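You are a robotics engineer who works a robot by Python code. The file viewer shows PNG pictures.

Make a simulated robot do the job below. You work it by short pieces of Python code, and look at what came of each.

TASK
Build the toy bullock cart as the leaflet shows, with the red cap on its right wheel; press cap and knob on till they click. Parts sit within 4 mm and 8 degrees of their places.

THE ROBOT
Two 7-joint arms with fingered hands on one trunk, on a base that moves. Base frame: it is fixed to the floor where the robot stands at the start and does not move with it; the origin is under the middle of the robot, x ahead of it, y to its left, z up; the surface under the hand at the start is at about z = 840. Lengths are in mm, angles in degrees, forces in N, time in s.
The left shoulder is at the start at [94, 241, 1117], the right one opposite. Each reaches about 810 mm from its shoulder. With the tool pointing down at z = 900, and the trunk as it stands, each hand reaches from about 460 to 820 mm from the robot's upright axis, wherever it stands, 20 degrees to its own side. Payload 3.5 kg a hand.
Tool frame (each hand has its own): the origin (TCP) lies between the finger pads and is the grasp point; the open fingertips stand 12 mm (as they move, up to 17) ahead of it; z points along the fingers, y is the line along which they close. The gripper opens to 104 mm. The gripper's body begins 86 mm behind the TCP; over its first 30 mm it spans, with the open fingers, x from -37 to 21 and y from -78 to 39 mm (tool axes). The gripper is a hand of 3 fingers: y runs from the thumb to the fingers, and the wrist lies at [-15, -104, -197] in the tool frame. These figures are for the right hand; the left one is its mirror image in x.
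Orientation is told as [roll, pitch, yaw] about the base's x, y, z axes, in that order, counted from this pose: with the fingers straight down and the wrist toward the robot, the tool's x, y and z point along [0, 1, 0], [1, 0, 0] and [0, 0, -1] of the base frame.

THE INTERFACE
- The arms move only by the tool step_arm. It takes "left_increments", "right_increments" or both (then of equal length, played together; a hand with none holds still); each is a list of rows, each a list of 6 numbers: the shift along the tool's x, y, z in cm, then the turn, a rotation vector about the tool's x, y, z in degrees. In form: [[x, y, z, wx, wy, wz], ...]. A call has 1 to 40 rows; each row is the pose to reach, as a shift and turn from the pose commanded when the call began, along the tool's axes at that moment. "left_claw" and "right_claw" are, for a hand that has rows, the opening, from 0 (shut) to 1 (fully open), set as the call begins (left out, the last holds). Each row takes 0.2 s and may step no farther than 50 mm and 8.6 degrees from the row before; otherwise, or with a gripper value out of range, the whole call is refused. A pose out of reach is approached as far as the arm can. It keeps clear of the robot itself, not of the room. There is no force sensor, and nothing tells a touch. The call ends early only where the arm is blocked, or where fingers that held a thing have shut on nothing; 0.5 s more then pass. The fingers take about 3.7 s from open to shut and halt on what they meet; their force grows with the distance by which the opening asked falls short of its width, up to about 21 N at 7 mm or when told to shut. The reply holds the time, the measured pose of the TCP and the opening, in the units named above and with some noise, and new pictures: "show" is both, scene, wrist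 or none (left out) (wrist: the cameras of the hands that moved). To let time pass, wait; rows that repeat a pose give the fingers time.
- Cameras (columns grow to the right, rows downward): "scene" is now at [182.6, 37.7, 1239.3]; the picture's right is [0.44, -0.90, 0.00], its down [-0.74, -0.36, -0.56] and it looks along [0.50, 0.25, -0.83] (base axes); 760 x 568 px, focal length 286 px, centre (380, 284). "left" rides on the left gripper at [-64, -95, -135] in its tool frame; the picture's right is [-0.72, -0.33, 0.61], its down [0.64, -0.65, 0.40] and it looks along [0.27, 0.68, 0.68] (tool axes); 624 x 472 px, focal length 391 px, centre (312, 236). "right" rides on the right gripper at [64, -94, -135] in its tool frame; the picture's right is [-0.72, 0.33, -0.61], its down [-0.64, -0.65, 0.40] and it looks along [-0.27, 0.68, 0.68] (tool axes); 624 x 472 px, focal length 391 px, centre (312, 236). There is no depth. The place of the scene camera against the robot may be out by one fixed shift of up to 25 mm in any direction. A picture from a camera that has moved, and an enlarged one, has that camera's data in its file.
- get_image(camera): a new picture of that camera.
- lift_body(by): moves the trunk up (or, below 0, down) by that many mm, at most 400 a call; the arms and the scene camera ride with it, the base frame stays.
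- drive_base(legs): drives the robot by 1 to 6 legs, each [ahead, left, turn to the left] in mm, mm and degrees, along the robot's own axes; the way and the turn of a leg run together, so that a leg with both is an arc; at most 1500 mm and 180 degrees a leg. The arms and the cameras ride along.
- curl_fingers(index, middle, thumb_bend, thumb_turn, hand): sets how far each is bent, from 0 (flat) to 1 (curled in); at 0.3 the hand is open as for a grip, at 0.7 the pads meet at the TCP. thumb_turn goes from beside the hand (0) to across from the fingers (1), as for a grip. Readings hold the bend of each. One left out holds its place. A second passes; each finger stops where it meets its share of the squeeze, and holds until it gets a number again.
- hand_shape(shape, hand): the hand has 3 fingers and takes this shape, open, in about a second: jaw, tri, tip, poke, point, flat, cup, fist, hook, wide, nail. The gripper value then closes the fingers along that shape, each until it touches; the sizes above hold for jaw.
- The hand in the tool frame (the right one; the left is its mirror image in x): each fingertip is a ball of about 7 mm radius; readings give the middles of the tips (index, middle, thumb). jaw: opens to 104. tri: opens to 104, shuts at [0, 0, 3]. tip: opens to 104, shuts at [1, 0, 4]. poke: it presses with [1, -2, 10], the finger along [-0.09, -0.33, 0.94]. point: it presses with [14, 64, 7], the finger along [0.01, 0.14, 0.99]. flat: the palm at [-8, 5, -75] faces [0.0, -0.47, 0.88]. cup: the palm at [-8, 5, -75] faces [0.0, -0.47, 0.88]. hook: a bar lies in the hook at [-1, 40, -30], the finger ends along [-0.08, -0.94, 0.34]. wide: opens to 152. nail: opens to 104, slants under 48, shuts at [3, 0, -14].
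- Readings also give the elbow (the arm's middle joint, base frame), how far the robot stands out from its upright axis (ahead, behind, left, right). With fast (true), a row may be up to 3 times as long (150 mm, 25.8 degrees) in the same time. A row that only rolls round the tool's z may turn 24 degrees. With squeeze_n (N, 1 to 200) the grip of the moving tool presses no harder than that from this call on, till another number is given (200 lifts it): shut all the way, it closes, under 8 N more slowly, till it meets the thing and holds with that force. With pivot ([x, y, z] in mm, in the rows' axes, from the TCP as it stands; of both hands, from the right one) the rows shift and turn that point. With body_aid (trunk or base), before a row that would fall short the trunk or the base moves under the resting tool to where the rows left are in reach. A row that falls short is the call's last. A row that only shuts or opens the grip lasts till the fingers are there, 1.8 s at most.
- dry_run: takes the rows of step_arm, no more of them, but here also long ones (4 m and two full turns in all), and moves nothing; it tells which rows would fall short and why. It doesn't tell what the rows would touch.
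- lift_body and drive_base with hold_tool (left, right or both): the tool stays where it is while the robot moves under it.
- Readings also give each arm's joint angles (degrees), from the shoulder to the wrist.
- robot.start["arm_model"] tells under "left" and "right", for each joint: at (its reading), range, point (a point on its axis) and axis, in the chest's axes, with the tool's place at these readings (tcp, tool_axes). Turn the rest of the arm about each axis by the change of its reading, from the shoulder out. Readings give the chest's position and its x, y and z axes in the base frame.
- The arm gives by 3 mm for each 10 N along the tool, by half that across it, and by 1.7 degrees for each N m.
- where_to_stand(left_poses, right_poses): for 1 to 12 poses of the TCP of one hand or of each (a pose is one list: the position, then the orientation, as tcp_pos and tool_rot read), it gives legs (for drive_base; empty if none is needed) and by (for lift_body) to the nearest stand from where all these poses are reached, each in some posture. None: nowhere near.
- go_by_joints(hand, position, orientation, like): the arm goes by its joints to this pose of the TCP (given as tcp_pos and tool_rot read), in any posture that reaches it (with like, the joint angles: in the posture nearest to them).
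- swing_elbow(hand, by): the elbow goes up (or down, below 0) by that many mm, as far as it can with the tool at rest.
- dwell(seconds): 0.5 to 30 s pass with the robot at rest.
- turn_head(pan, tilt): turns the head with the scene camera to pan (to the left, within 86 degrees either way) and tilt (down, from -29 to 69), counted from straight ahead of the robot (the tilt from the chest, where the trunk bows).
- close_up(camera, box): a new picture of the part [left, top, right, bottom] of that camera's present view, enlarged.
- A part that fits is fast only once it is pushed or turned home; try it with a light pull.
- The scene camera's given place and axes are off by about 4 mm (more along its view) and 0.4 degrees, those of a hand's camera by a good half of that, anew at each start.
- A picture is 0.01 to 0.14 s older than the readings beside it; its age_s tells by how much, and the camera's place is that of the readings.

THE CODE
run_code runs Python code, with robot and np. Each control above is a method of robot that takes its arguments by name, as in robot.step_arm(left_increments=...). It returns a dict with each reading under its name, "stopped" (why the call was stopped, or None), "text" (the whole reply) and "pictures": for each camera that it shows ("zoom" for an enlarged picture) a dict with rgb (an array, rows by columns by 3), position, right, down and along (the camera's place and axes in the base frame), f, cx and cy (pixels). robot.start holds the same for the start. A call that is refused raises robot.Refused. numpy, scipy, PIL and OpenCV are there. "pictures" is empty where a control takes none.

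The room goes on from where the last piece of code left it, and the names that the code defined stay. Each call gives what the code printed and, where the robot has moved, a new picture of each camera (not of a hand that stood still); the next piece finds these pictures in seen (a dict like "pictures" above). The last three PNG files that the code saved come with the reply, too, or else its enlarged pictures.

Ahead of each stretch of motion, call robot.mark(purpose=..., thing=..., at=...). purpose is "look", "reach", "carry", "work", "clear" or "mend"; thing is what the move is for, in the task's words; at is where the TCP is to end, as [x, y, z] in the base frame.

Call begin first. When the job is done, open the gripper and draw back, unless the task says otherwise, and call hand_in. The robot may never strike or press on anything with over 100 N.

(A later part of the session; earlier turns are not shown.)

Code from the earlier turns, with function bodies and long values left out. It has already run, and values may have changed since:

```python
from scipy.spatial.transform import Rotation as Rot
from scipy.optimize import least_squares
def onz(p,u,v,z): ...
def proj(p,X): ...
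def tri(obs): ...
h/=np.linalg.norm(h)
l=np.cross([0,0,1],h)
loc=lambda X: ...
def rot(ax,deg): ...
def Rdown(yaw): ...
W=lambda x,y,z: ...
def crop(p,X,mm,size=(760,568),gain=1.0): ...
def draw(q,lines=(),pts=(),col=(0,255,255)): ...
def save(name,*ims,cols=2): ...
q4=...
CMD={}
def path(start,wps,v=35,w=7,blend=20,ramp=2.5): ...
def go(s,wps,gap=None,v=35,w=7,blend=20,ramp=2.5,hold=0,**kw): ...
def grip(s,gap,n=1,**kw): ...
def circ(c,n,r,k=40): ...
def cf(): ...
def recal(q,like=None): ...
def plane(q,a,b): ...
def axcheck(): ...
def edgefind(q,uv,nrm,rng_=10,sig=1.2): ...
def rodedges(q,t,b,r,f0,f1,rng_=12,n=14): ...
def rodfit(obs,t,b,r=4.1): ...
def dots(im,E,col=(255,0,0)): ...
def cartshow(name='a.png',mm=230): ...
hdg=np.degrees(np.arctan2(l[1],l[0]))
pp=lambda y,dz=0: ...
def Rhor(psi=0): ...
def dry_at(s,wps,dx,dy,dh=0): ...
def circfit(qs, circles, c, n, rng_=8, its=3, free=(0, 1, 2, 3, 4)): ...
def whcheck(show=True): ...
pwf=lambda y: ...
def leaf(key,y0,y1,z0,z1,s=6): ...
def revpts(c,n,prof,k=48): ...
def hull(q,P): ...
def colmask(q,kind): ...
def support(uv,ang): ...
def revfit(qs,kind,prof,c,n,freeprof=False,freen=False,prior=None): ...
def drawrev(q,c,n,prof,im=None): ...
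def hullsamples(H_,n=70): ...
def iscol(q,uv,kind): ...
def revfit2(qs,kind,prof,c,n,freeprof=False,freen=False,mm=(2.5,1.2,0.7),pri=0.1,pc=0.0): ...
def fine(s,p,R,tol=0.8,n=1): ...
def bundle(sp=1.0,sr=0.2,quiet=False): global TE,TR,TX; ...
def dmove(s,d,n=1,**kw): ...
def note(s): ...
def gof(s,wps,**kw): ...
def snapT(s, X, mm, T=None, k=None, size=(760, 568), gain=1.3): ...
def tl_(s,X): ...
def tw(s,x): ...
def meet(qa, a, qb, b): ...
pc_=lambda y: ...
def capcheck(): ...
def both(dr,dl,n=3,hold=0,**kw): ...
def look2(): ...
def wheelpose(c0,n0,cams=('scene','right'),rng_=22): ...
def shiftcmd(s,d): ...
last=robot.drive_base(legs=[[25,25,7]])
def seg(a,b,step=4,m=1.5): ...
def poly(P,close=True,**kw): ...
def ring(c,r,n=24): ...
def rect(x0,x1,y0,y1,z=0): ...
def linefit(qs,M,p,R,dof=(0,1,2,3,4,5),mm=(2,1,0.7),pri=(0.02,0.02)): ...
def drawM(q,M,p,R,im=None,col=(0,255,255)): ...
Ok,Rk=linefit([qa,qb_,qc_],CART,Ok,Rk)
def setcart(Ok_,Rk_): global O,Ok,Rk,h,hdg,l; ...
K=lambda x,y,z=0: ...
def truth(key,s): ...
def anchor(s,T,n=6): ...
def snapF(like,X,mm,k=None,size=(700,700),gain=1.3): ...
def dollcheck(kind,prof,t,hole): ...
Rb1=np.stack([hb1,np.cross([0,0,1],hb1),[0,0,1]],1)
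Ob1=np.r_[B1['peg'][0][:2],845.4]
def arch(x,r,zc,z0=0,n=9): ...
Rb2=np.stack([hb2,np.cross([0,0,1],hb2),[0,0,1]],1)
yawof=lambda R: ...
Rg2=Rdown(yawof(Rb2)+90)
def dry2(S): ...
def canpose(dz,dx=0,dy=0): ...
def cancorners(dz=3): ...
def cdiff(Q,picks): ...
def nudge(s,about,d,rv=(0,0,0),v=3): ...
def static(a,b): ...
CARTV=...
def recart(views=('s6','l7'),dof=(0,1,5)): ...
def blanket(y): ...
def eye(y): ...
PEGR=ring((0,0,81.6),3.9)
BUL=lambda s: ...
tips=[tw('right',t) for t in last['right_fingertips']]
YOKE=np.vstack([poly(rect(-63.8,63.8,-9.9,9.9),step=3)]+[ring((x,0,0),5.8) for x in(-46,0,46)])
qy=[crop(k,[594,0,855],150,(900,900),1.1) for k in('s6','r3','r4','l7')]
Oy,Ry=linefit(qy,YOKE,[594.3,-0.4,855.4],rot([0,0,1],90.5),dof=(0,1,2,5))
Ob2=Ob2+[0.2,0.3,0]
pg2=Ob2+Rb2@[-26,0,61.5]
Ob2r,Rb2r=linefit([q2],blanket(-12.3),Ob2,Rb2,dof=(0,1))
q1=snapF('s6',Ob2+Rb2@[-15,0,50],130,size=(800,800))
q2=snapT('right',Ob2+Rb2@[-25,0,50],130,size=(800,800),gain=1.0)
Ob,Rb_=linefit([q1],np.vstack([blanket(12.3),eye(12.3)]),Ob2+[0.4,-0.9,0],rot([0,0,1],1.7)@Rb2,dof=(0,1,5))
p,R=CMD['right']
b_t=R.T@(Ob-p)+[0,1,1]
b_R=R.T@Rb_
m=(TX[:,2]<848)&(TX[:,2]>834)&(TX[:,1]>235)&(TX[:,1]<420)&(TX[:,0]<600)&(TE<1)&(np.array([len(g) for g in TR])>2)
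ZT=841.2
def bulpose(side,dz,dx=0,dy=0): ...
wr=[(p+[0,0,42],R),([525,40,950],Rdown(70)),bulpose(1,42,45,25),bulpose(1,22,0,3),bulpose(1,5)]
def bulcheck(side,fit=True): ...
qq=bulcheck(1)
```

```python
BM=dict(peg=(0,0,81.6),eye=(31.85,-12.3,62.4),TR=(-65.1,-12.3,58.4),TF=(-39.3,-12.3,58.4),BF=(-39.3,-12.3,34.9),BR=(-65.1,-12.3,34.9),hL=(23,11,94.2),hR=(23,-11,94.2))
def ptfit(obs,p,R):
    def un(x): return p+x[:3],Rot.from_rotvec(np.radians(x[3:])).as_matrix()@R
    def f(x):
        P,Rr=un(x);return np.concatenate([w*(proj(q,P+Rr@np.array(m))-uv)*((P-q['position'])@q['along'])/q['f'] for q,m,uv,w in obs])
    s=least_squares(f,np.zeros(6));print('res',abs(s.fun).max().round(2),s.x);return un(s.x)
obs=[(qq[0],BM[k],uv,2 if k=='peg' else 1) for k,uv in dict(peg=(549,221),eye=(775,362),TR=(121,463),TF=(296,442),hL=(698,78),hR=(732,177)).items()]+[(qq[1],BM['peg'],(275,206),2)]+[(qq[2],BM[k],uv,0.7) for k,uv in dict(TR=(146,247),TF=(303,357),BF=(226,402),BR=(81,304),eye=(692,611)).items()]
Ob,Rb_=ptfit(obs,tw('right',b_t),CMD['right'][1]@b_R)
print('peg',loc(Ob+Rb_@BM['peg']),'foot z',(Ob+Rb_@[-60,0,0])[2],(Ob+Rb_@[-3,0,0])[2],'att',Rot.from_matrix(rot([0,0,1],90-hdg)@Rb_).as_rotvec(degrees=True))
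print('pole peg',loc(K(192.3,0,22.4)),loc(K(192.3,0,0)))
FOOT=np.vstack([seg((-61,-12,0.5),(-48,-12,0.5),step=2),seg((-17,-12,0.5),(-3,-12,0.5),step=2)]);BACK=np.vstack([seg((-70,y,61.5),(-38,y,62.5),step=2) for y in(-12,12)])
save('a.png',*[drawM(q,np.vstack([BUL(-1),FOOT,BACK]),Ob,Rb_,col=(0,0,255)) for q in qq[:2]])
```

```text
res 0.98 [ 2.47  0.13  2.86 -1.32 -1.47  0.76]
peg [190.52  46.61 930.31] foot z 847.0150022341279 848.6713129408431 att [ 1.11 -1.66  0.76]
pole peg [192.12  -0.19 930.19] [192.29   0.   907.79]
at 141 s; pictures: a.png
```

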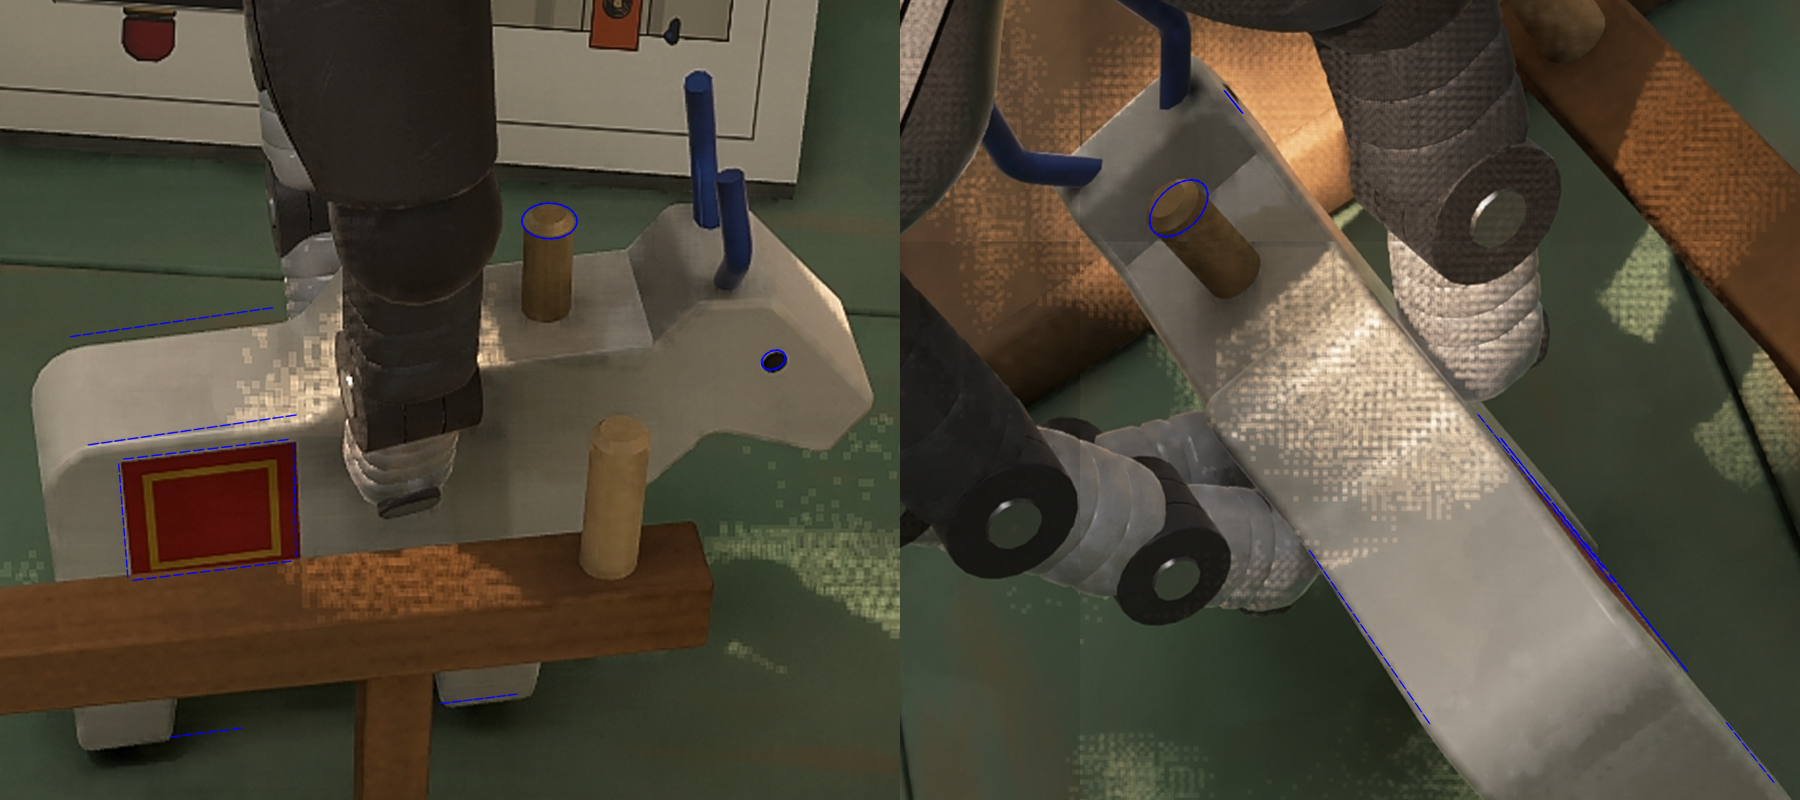

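```python
import inspect
p,R=CMD['right']; b_t=R.T@(Ob-p); b_R=R.T@Rb_
T=bulpose(1,0);print(T[0]-p, Rot.from_matrix(T[1]@R.T).as_rotvec(degrees=True))
robot.mark(purpose='carry',thing='bullock',at=[float(a) for a in T[0]])
go('right',[T],v=4,w=2,ramp=1.5)
qq=bulcheck(1)
```

```text
[-0.52 -1.23 -6.8 ] [ 1.33  1.49 -0.76]
right [498.12 320.92 902.12] [ 1.19  0.91 11.97] read [500.3, 320.8, 901.2] err [-0.62 -0.72  0.37] [-0.37 -0.33  0.05] gap 17.2 
    q [98.1, 17.3, -88.3, 91.4, 52.8, -77.6, 73.1] elbow [334.2, 8.6, 1096.1] tips [[6.0, 15.1, 4.6], [-10.9, 16.8, 3.3], [1.1, -18.2, 2.5]]
at 142 s; pictures: scene, right, a.png
```

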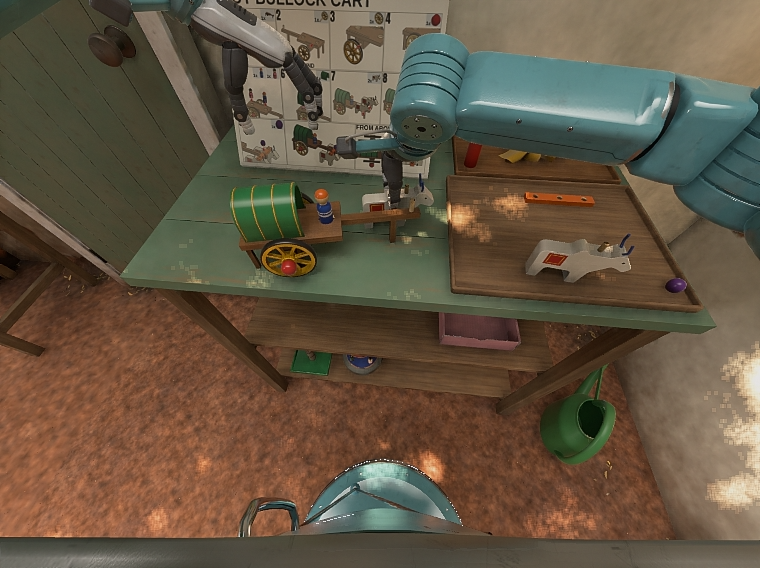

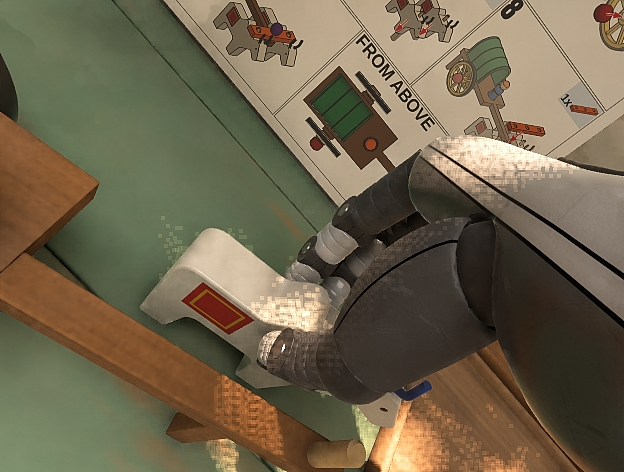

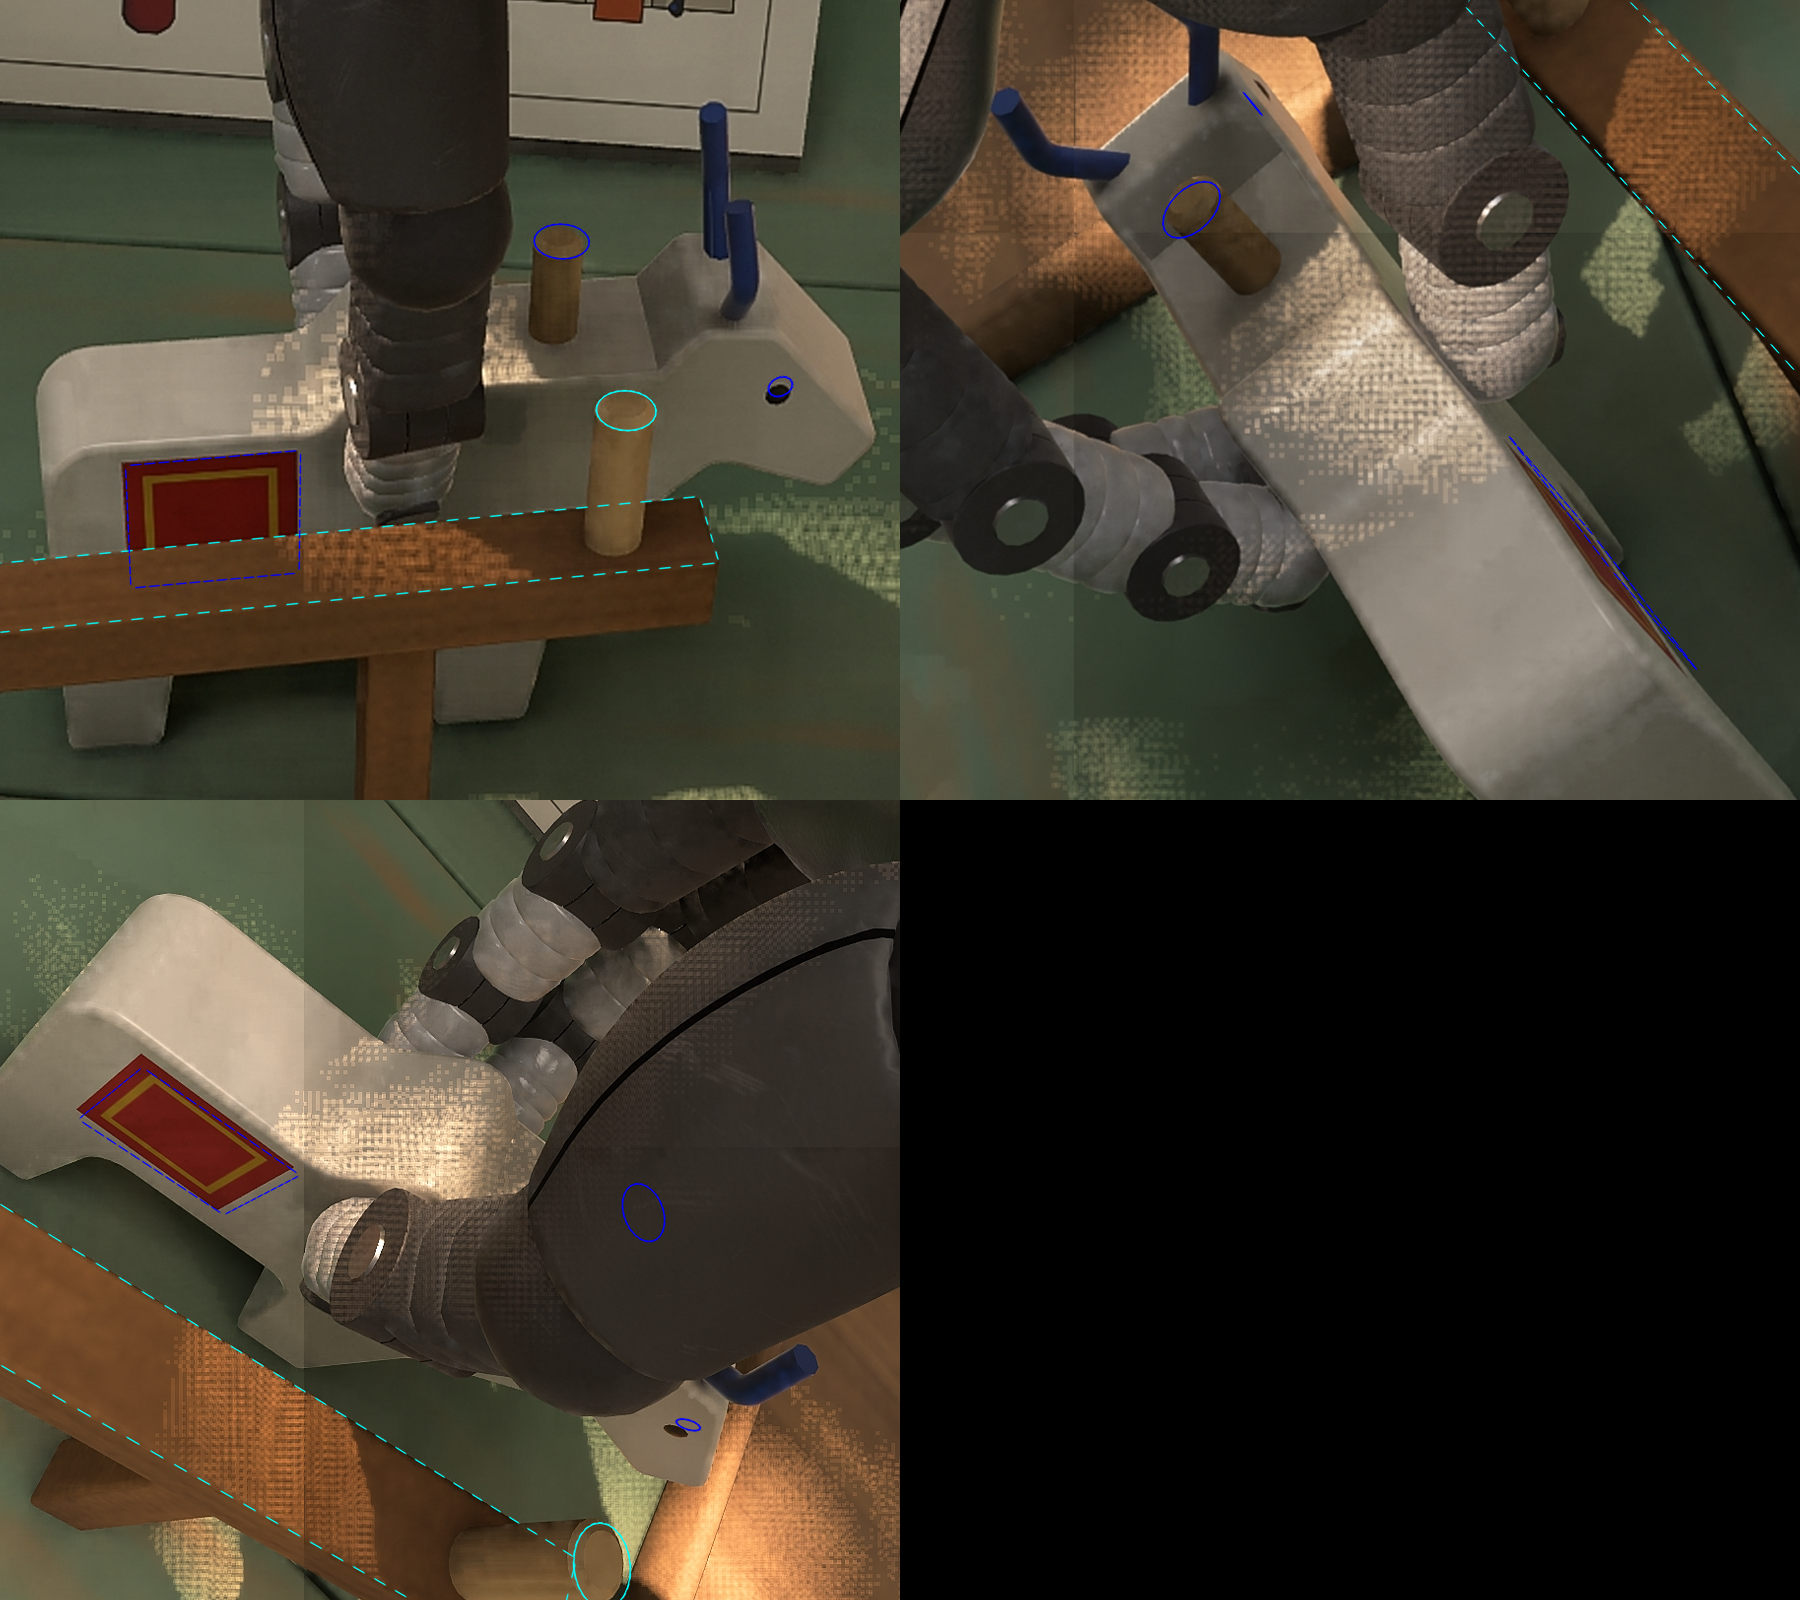

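```python
c0=tw('right',b_t);R0_=CMD['right'][1]@b_R
pg=c0+R0_@[0,0,81.5];pp=K(192.3,0,22.4)
q1=snapF('s6',pg,30,size=(600,600));q2=snapF('l7',pg,30,size=(600,600))
q3=snapF('s6',c0+R0_@[-35,-10,5],100,size=(1200,600),gain=2)
print(loc(pg),loc(pp))
from PIL import Image
im=Image.new('RGB',(1200,1200))
def toim(a): return a if isinstance(a,Image.Image) else Image.fromarray(np.asarray(a,dtype=np.uint8))
im.paste(toim(draw(q1,[],[pg])),(0,0));im.paste(toim(draw(q2,[],[pg])),(600,0));im.paste(toim(draw(q3,[],[])),(0,600));im.save('a.png')
print(BM if len(str(BM))<1500 else type(BM))
```

```text
[192.18  45.88 922.7 ] [192.12  -0.19 930.19]
{'peg': (0, 0, 81.6), 'eye': (31.85, -12.3, 62.4), 'TR': (-65.1, -12.3, 58.4), 'TF': (-39.3, -12.3, 58.4), 'BF': (-39.3, -12.3, 34.9), 'BR': (-65.1, -12.3, 34.9), 'hL': (23, 11, 94.2), 'hR': (23, -11, 94.2)}
at 142 s; pictures: a.png
```

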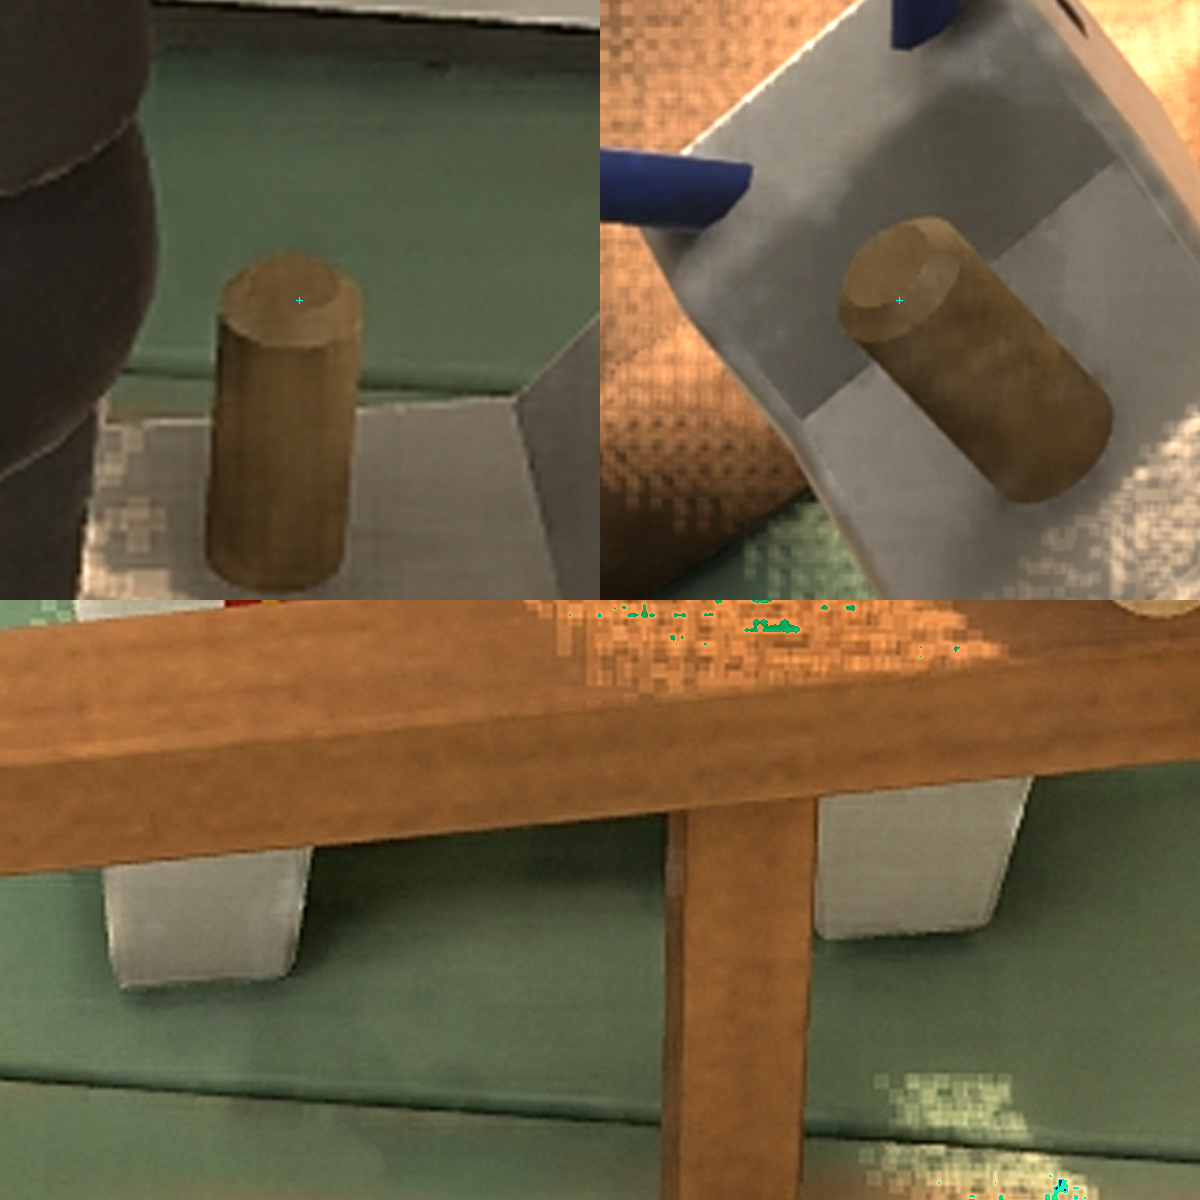

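```python
X=tri([(q1,293,284),(q2,288,274)]);print(X, loc(X) if np.ndim(X)==1 else None)
q4=snapF('s6',pp,30,size=(600,600));q5=snapF('l7',pp,30,size=(600,600));q6=snapT('right',pp,30,size=(600,600))
save('a.png',draw(q4,[],[pp]),draw(q5,[],[pp]),draw(q6,[],[pp]),cols=3)
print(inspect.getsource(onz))
for u,v in [(122,387),(288,376),(824,339),(988,327)]:
    print(loc(onz(q3,u,v,841.2)))
```

```text
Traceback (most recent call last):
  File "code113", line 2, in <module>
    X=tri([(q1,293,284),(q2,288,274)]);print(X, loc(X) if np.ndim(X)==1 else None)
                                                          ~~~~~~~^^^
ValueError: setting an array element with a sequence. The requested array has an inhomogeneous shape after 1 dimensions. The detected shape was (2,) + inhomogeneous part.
at 142 s; pictures: none, as the robot has not moved
```

```python
X,e=tri([(q1,293,284),(q2,288,274)]);print(loc(X),e)
q4=snapF('s6',pp,30,size=(600,600));q5=snapF('l7',pp,30,size=(600,600));q6=snapT('right',pp,30,size=(600,600))
save('a.png',draw(q4,[],[pp]),draw(q5,[],[pp]),draw(q6,[],[pp]),cols=3)
for u,v in [(122,387),(288,376),(824,339),(988,327)]:
    print(loc(onz(q3,u,v,841.2)))
```

```text
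[191.76  45.32 924.43] [0.31, 0.31]
[116.95  36.   841.2 ]
[130.85  35.49 841.2 ]
[175.99  33.98 841.2 ]
[189.88  33.59 841.2 ]
at 142 s; pictures: a.png
```

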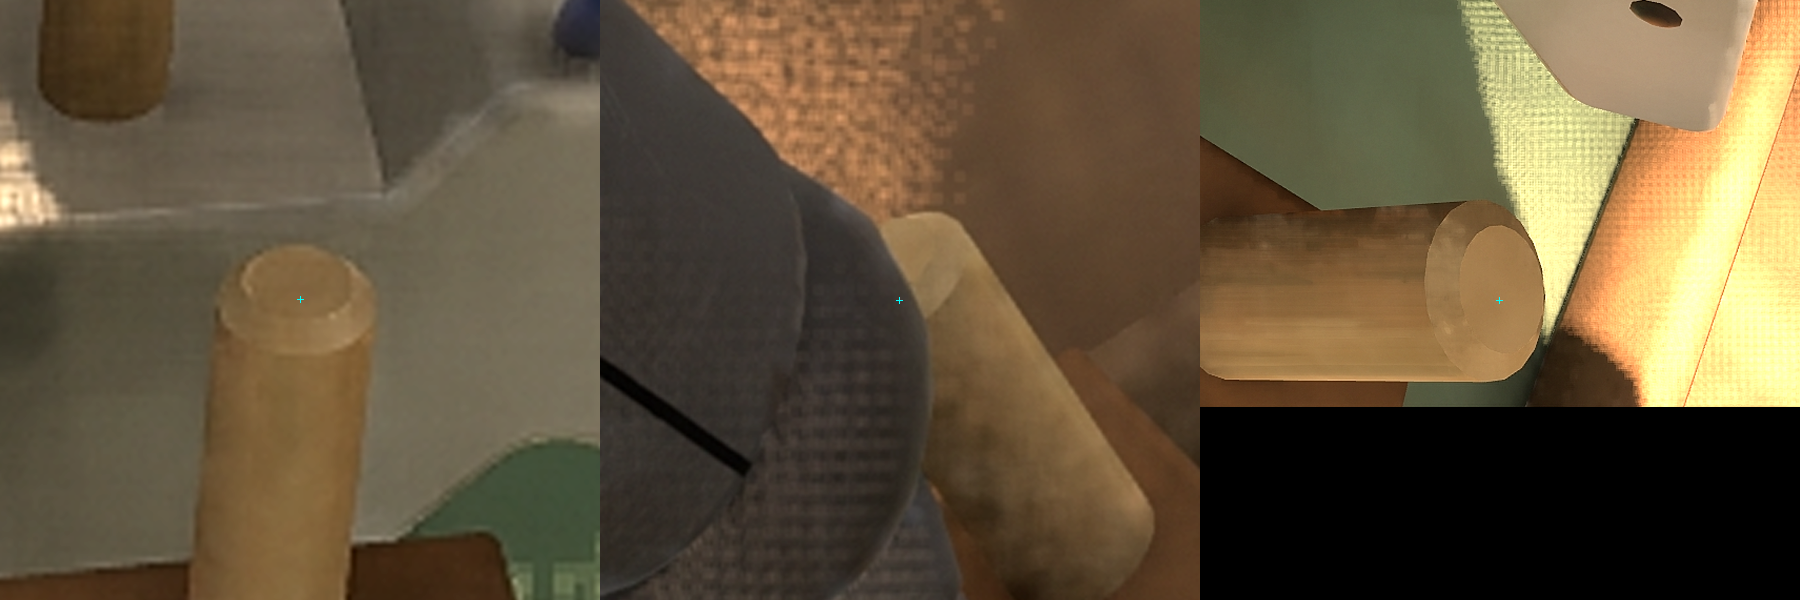

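```python
bc=c0+R0_@[-52,-12.3,47]
qa=snapF('s6',bc,45,size=(700,700));qb=snapT('right',bc,45,size=(700,700),gain=1.0)
hc=c0+R0_@[23,0,82]
qc=snapF('s6',hc,50,size=(700,700));qd=snapF('l7',hc,50,size=(700,700),gain=1.0)
qe=snapF('l7',c0+R0_@[-50,0,62],75,size=(700,700),gain=1.0)
qf=snapF('s6',Ob1+Rb1@[-15,0,45],140,size=(700,700),gain=1.1)
save('a.png',*[drawM(q,BUL(-1),c0,R0_,None,(0,0,255)) for q in (qa,qb,qc,qd,qe)],drawM(qf,BUL(-1),Ob1,Rb1,None,(0,0,255)),cols=3)
```

```text
at 142 s; pictures: none, as the robot has not moved
```

```python
save('b.png',*[drawM(q,BUL(-1),c0,R0_,None,(0,0,255)) for q in (qa,qb,qc,qd,qe)],drawM(qf,BUL(-1),Ob1,Rb1,None,(0,0,255)),cols=3)
import os;print(os.getcwd(),os.path.getsize('b.png'))
```

```text
/workdir/runs/start0 2756738
at 142 s; pictures: none, as the robot has not moved
```

View /workdir/runs/start0/b.png

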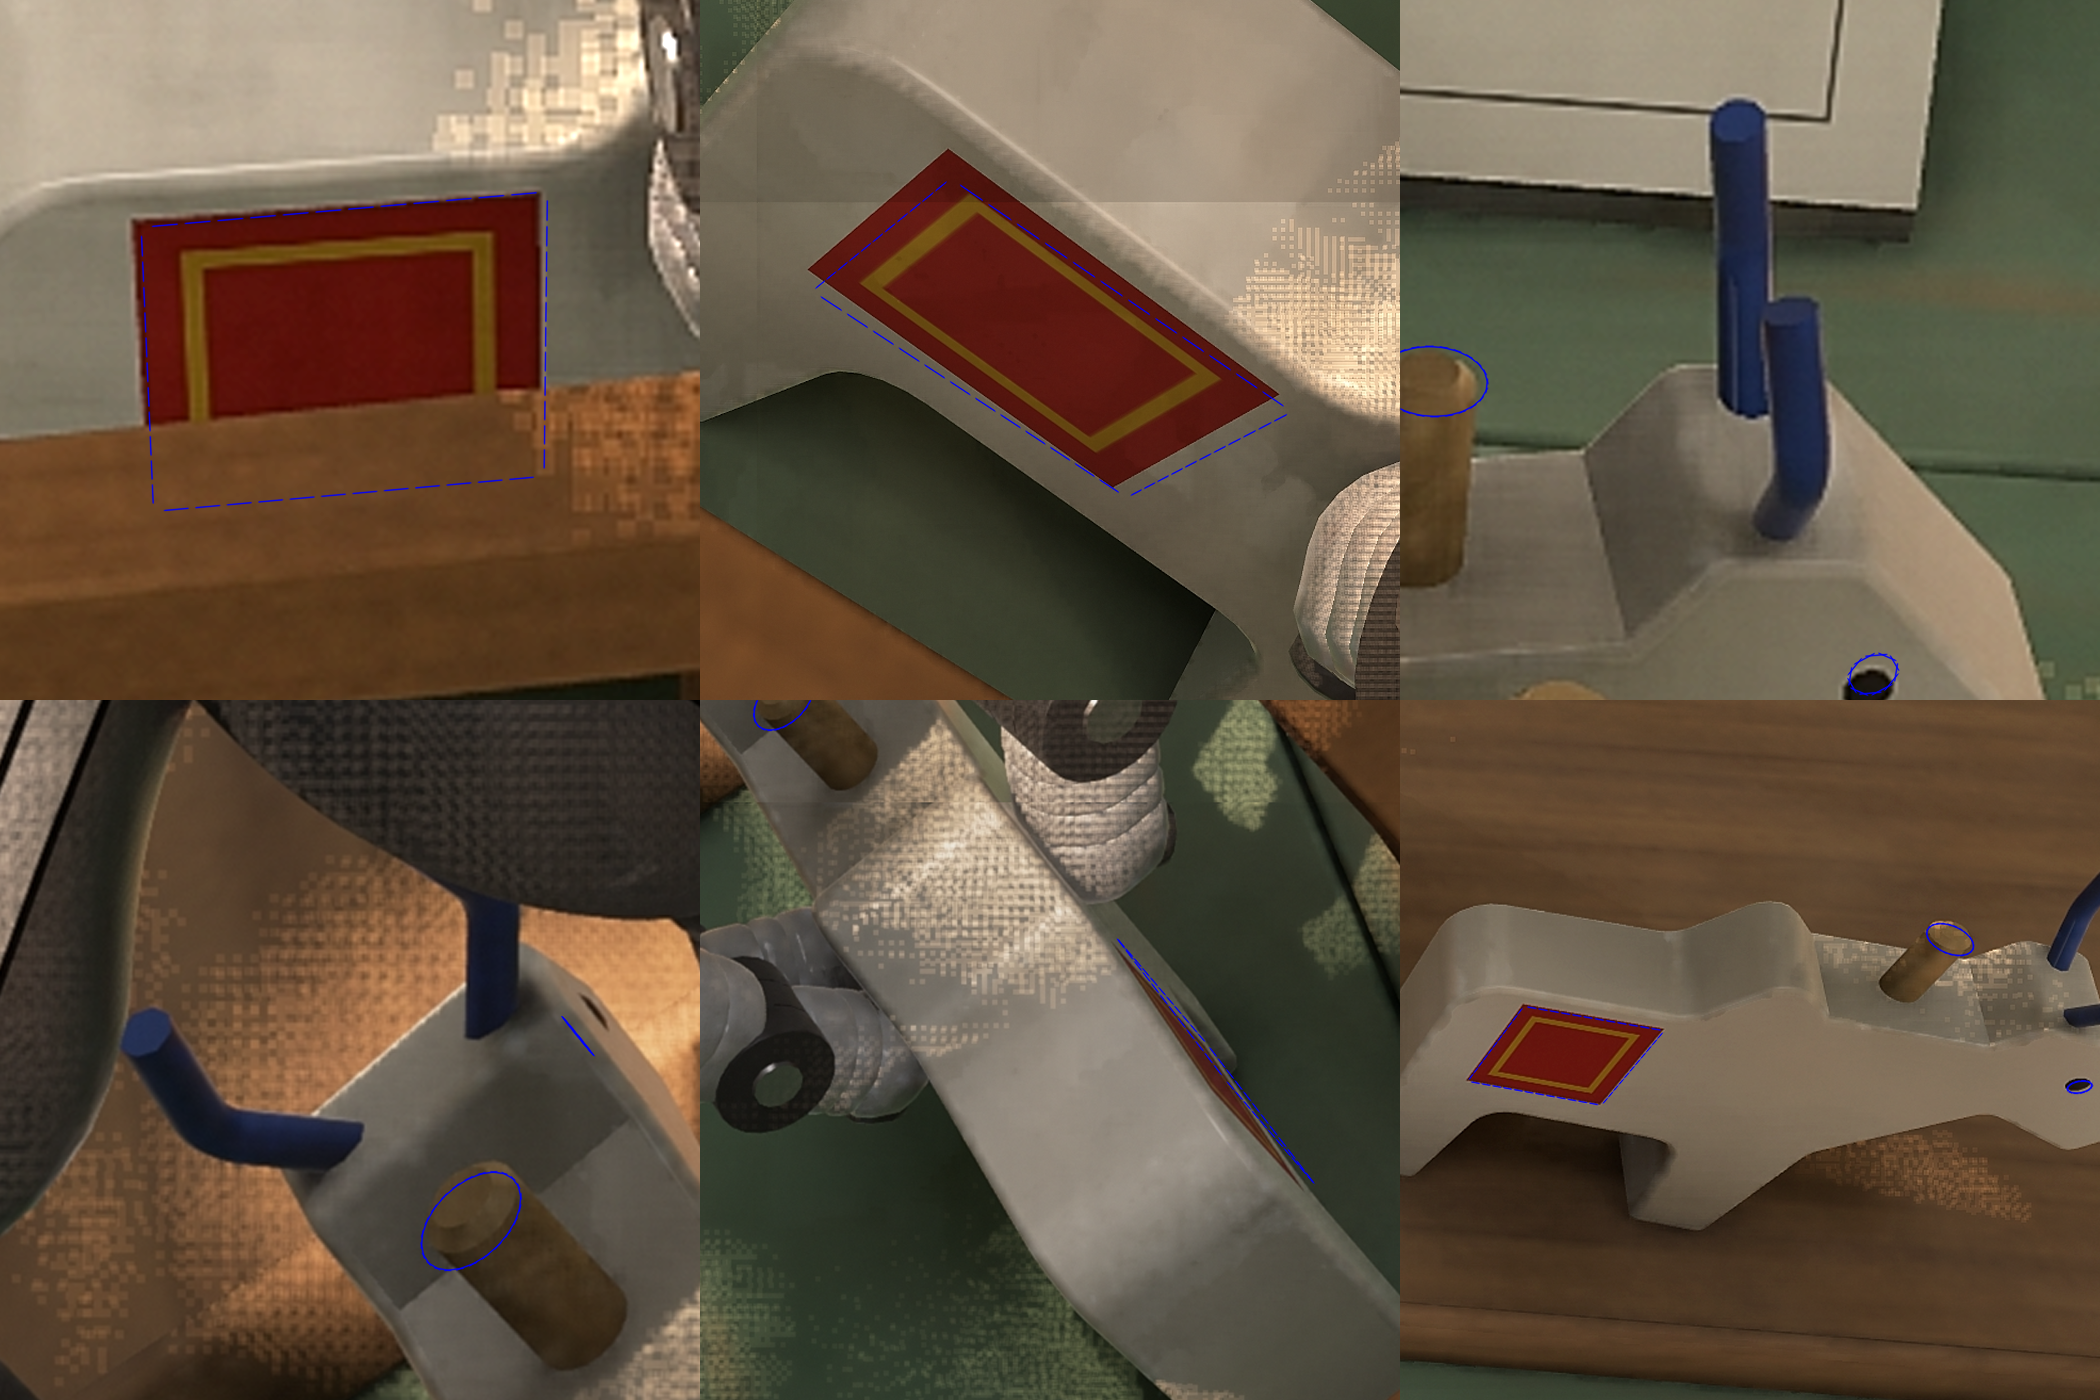

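```python
obs=[(qa,BM['TR'],(132,221),1),(qa,BM['TF'],(541,191),1),
(qb,BM['TR'],(248,150),.5),(qb,BM['TF'],(579,395),.5),(qb,BM['BF'],(415,487),.5),(qb,BM['BR'],(108,270),.5),
(qc,BM['eye'],(469,687),1),(qd,BM['eye'],(595,311),1),(qc,BM['hL'],(338,121),.5),(qd,BM['hL'],(146,333),.5),(qc,BM['hR'],(391,310),.5),
(q1,BM['peg'],(291,302),1),(q2,BM['peg'],(300,283),1)]
Ob,Rb_=ptfit(obs,c0,R0_)
def bulrep(Ob,Rb_):
    print('peg',loc(Ob+Rb_@[0,0,81.6]),'base',loc(Ob),'feet z',(Ob+Rb_@[-68,0,0])[2].round(1),(Ob+Rb_@[-9,0,0])[2].round(1),'att',Rot.from_matrix(rot([0,0,1],hdg-90).T@Rb_).as_rotvec(degrees=True))
bulrep(Ob,Rb_)
for q,m,uv,w in obs: print((proj(q,Ob+Rb_@np.array(m))-uv).round(1))
# feet of bullock 1 for comparison
for u,v in [(232,518),(302,530)]:
    print(Rb1.T@(onz(qf,u,v,Ob1[2])-Ob1))
for u,v in [(122,387),(288,376),(824,339),(988,327)]:
    print(Rb_.T@(onz(q3,u,v,Ob[2])-Ob))
```

```text
res 0.68 [-1.28 -0.89  0.42 -0.86  0.22 -2.12]
peg [191.63  45.05 923.21] base [192.73  44.42 841.62] feet z 840.7 841.5 att [-0.43 -0.78 -2.12]
[-3.1 -2.7]
[-5.  -2.6]
[2.8 6.4]
[7.3 5.3]
[9.2 4.6]
[7.7 5.3]
[ 1.8 -2.9]
[3.5 2.8]
[ 0.9 -8.7]
[3.5 0.9]
[ 1.3 -5.2]
[1.8 0.7]
[11.7  5.5]
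[-15.89 -10.2    0.  ]
[-1.73 -9.93  0.  ]
[-75.41 -11.64   0.95]
[-61.52 -11.65   0.76]
[-16.41 -11.48   0.14]
[ -2.53 -11.34  -0.05]
at 142 s; pictures: none, as the robot has not moved
```

```python
p,R=CMD['right']; b_t=R.T@(Ob-p); b_R=R.T@Rb_
nudge('right',Ob+Rb_@[0,0,81.6],0.1*h+1.0*l+[0,0,-0.8],(0,0,2.0),v=2)
robot.mark(purpose='clear',thing='bullock',at=[float(a) for a in CMD['right'][0]+[0,0,70]])
grip('right',33)
c0=tw('right',b_t);R0_=CMD['right'][1]@b_R
pg=W(192.1,45.8,922.8)
q1=snapF('s6',pg,30,size=(600,600));q2=snapF('l7',pg,30,size=(600,600))
q3=snapF('s6',c0+R0_@[-15,0,55],135,size=(600,600));q4=snapF('l7',c0+R0_@[-15,0,55],135,size=(600,600),gain=1)
save('a.png',draw(q1,[],[pg]),draw(q2,[],[pg]),drawM(q3,BUL(-1),c0,R0_),drawM(q4,BUL(-1),c0,R0_))
```

```text
right [499.67 320.54 902.01] [ 1.51  0.83 13.76] read [498.8, 320.9, 901.2] err [ 0.78 -1.08  1.06] [-0.03 -0.35 -0.16] gap 17.2 
    q [97.9, 18.1, -88.1, 91.8, 53.0, -76.2, 71.4] elbow [334.8, 8.0, 1097.4] tips [[5.9, 15.1, 4.0], [-10.9, 16.8, 3.3], [0.8, -18.8, 2.7]]
right [498.72 320.62 900.82] [ 1.57  1.03 13.69] read [498.7, 320.1, 900.7] err [-0.17 -0.99 -0.13] [-0.02 -0.13 -0.23] gap 33.6 
    q [97.8, 18.1, -88.1, 91.7, 53.0, -76.2, 71.4] elbow [332.8, 4.9, 1095.4] tips [[5.5, 23.6, 3.9], [-10.6, 23.5, 3.2], [0.0, -25.1, 2.8]]
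at 144 s; pictures: scene, right, a.png
```

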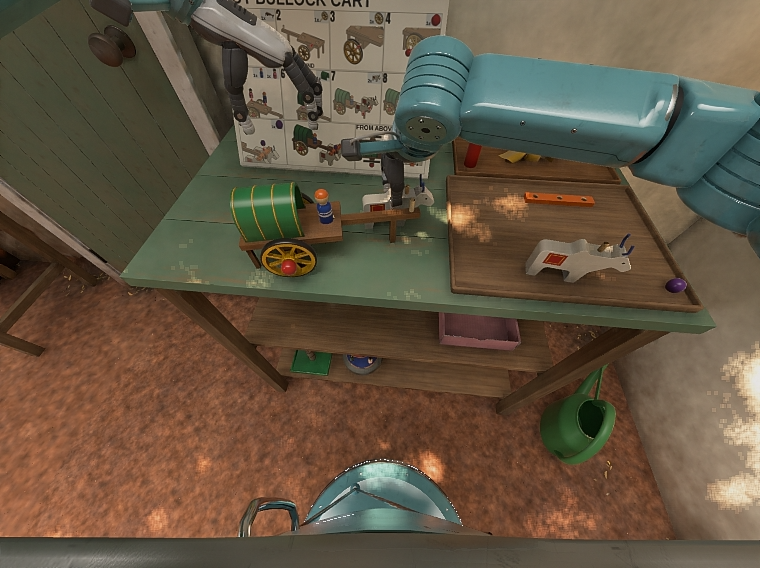

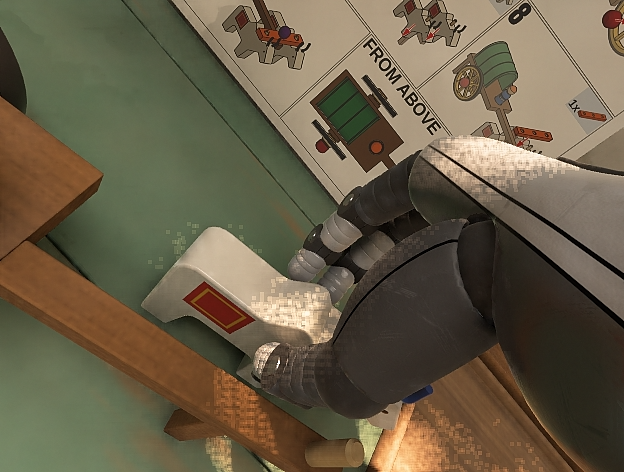

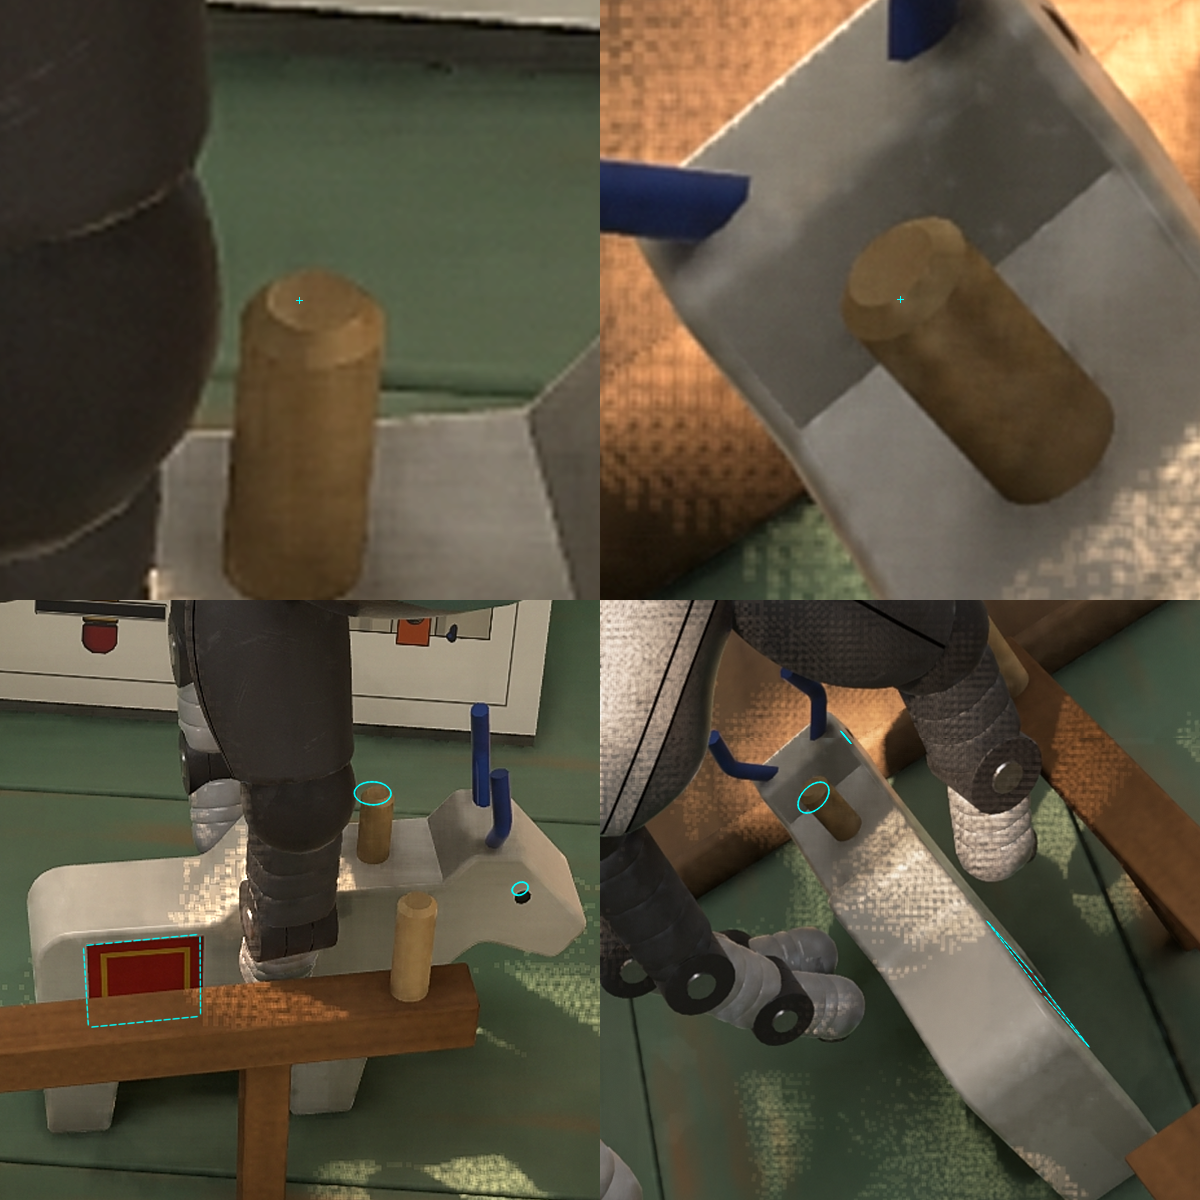

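```python
X,e=tri([(q1,315,301),(q2,292,275)]);print('peg2 top',loc(X),e);PEG2=X
Xf=tw('right',[10,35,-20])
qa=snapF('l7',Xf,80,size=(700,700),gain=1.2);qb=snapT('right',Xf,80,size=(700,700),gain=1.2)
save('a.png',qa,qb)
```

```text
peg2 top [192.86  45.23 923.4 ] [0.28, 0.28]
at 144 s; pictures: a.png
```

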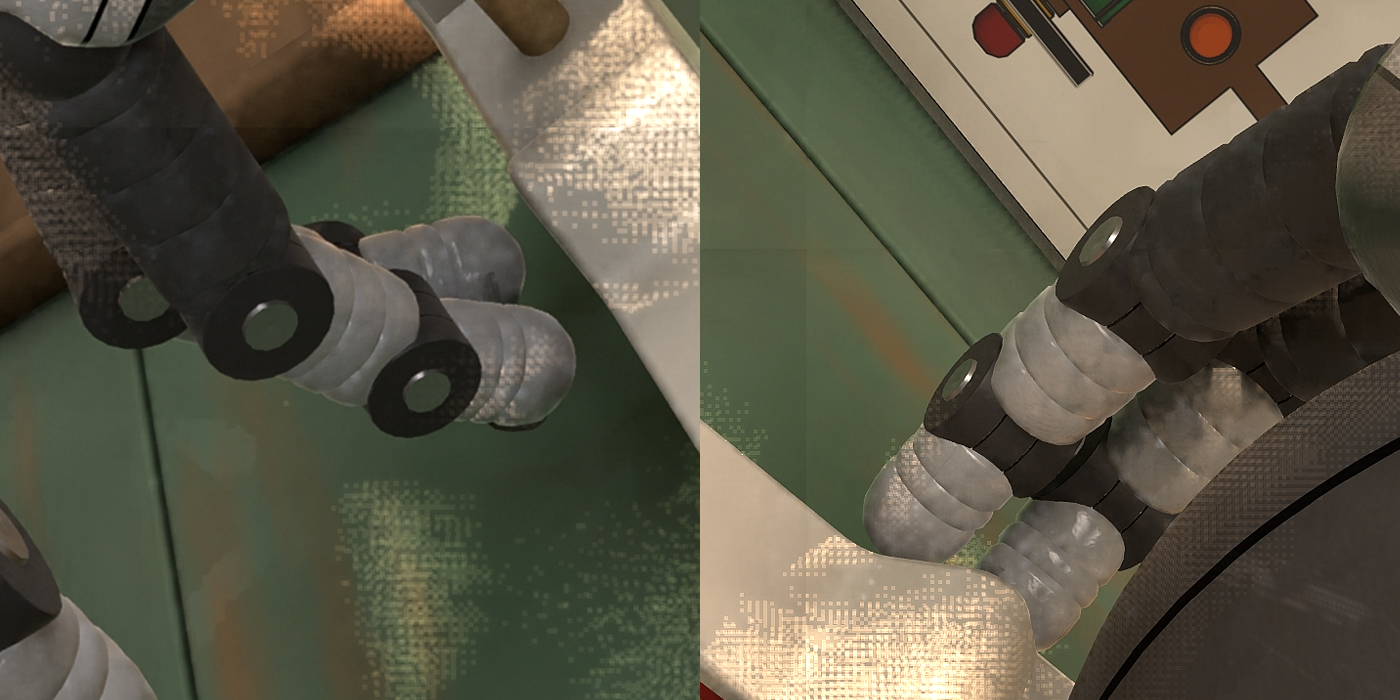

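```python
for a,b in [((427,391),(260,378)),((270,326),(401,238))]:
    X,e=tri([(qa,*a),(qb,*b)]);print(tl_('right',X),e)
Rg=Rdown(yawof(Rb1)+90);Pg=Ob1+Rb1@[-30,0,63.5];print(Pg,yawof(Rb1))
p,R=CMD['right']
```

```text
[ 14.43  31.46 -11.01] [0.44, 0.44]
[ 16.76  36.95 -35.53] [0.5, 0.5]
[407.16  42.56 908.9 ] -96.65988611090651
at 144 s; pictures: none, as the robot has not moved
```

```python
p,R=CMD['right']
robot.mark(purpose='reach',thing='bullock',at=[float(a) for a in Pg])
wps=[(p+[0,0,40],R),(p+[0,0,85],R),(Pg+[0,0,80],Rg),(Pg+[0,0,27],Rg)]
gof('right',wps,v=35,blend=16)
ce=Ob1+Rb1@[-15,0,55]
qa=snapF('s6',ce,150,size=(900,800),gain=1.1);qb=snapT('right',ce,135,size=(900,800),gain=1.0)
save('a.png',drawM(qa,BUL(-1),Ob1,Rb1),drawM(qb,BUL(-1),Ob1,Rb1))
```

```text
right [406.53  39.94 934.47] [ 0.09  0.08 -6.7 ] read [407.4, 40.6, 934.3] err [-0.63 -2.62 -1.43] [ 0.1   0.07 -0.04] gap 33.6 
    q [100.1, 70.2, -84.2, 136.2, 56.4, -86.6, 79.8] elbow [196.5, -219.4, 1118.9] tips [[5.5, 23.6, 3.9], [-10.6, 23.5, 3.2], [0.0, -25.1, 2.8]]
   rebased by [ 0.05 -0.02 -0.03  0.01  0.02  0.01]
at 148 s; pictures: scene, right, a.png
```

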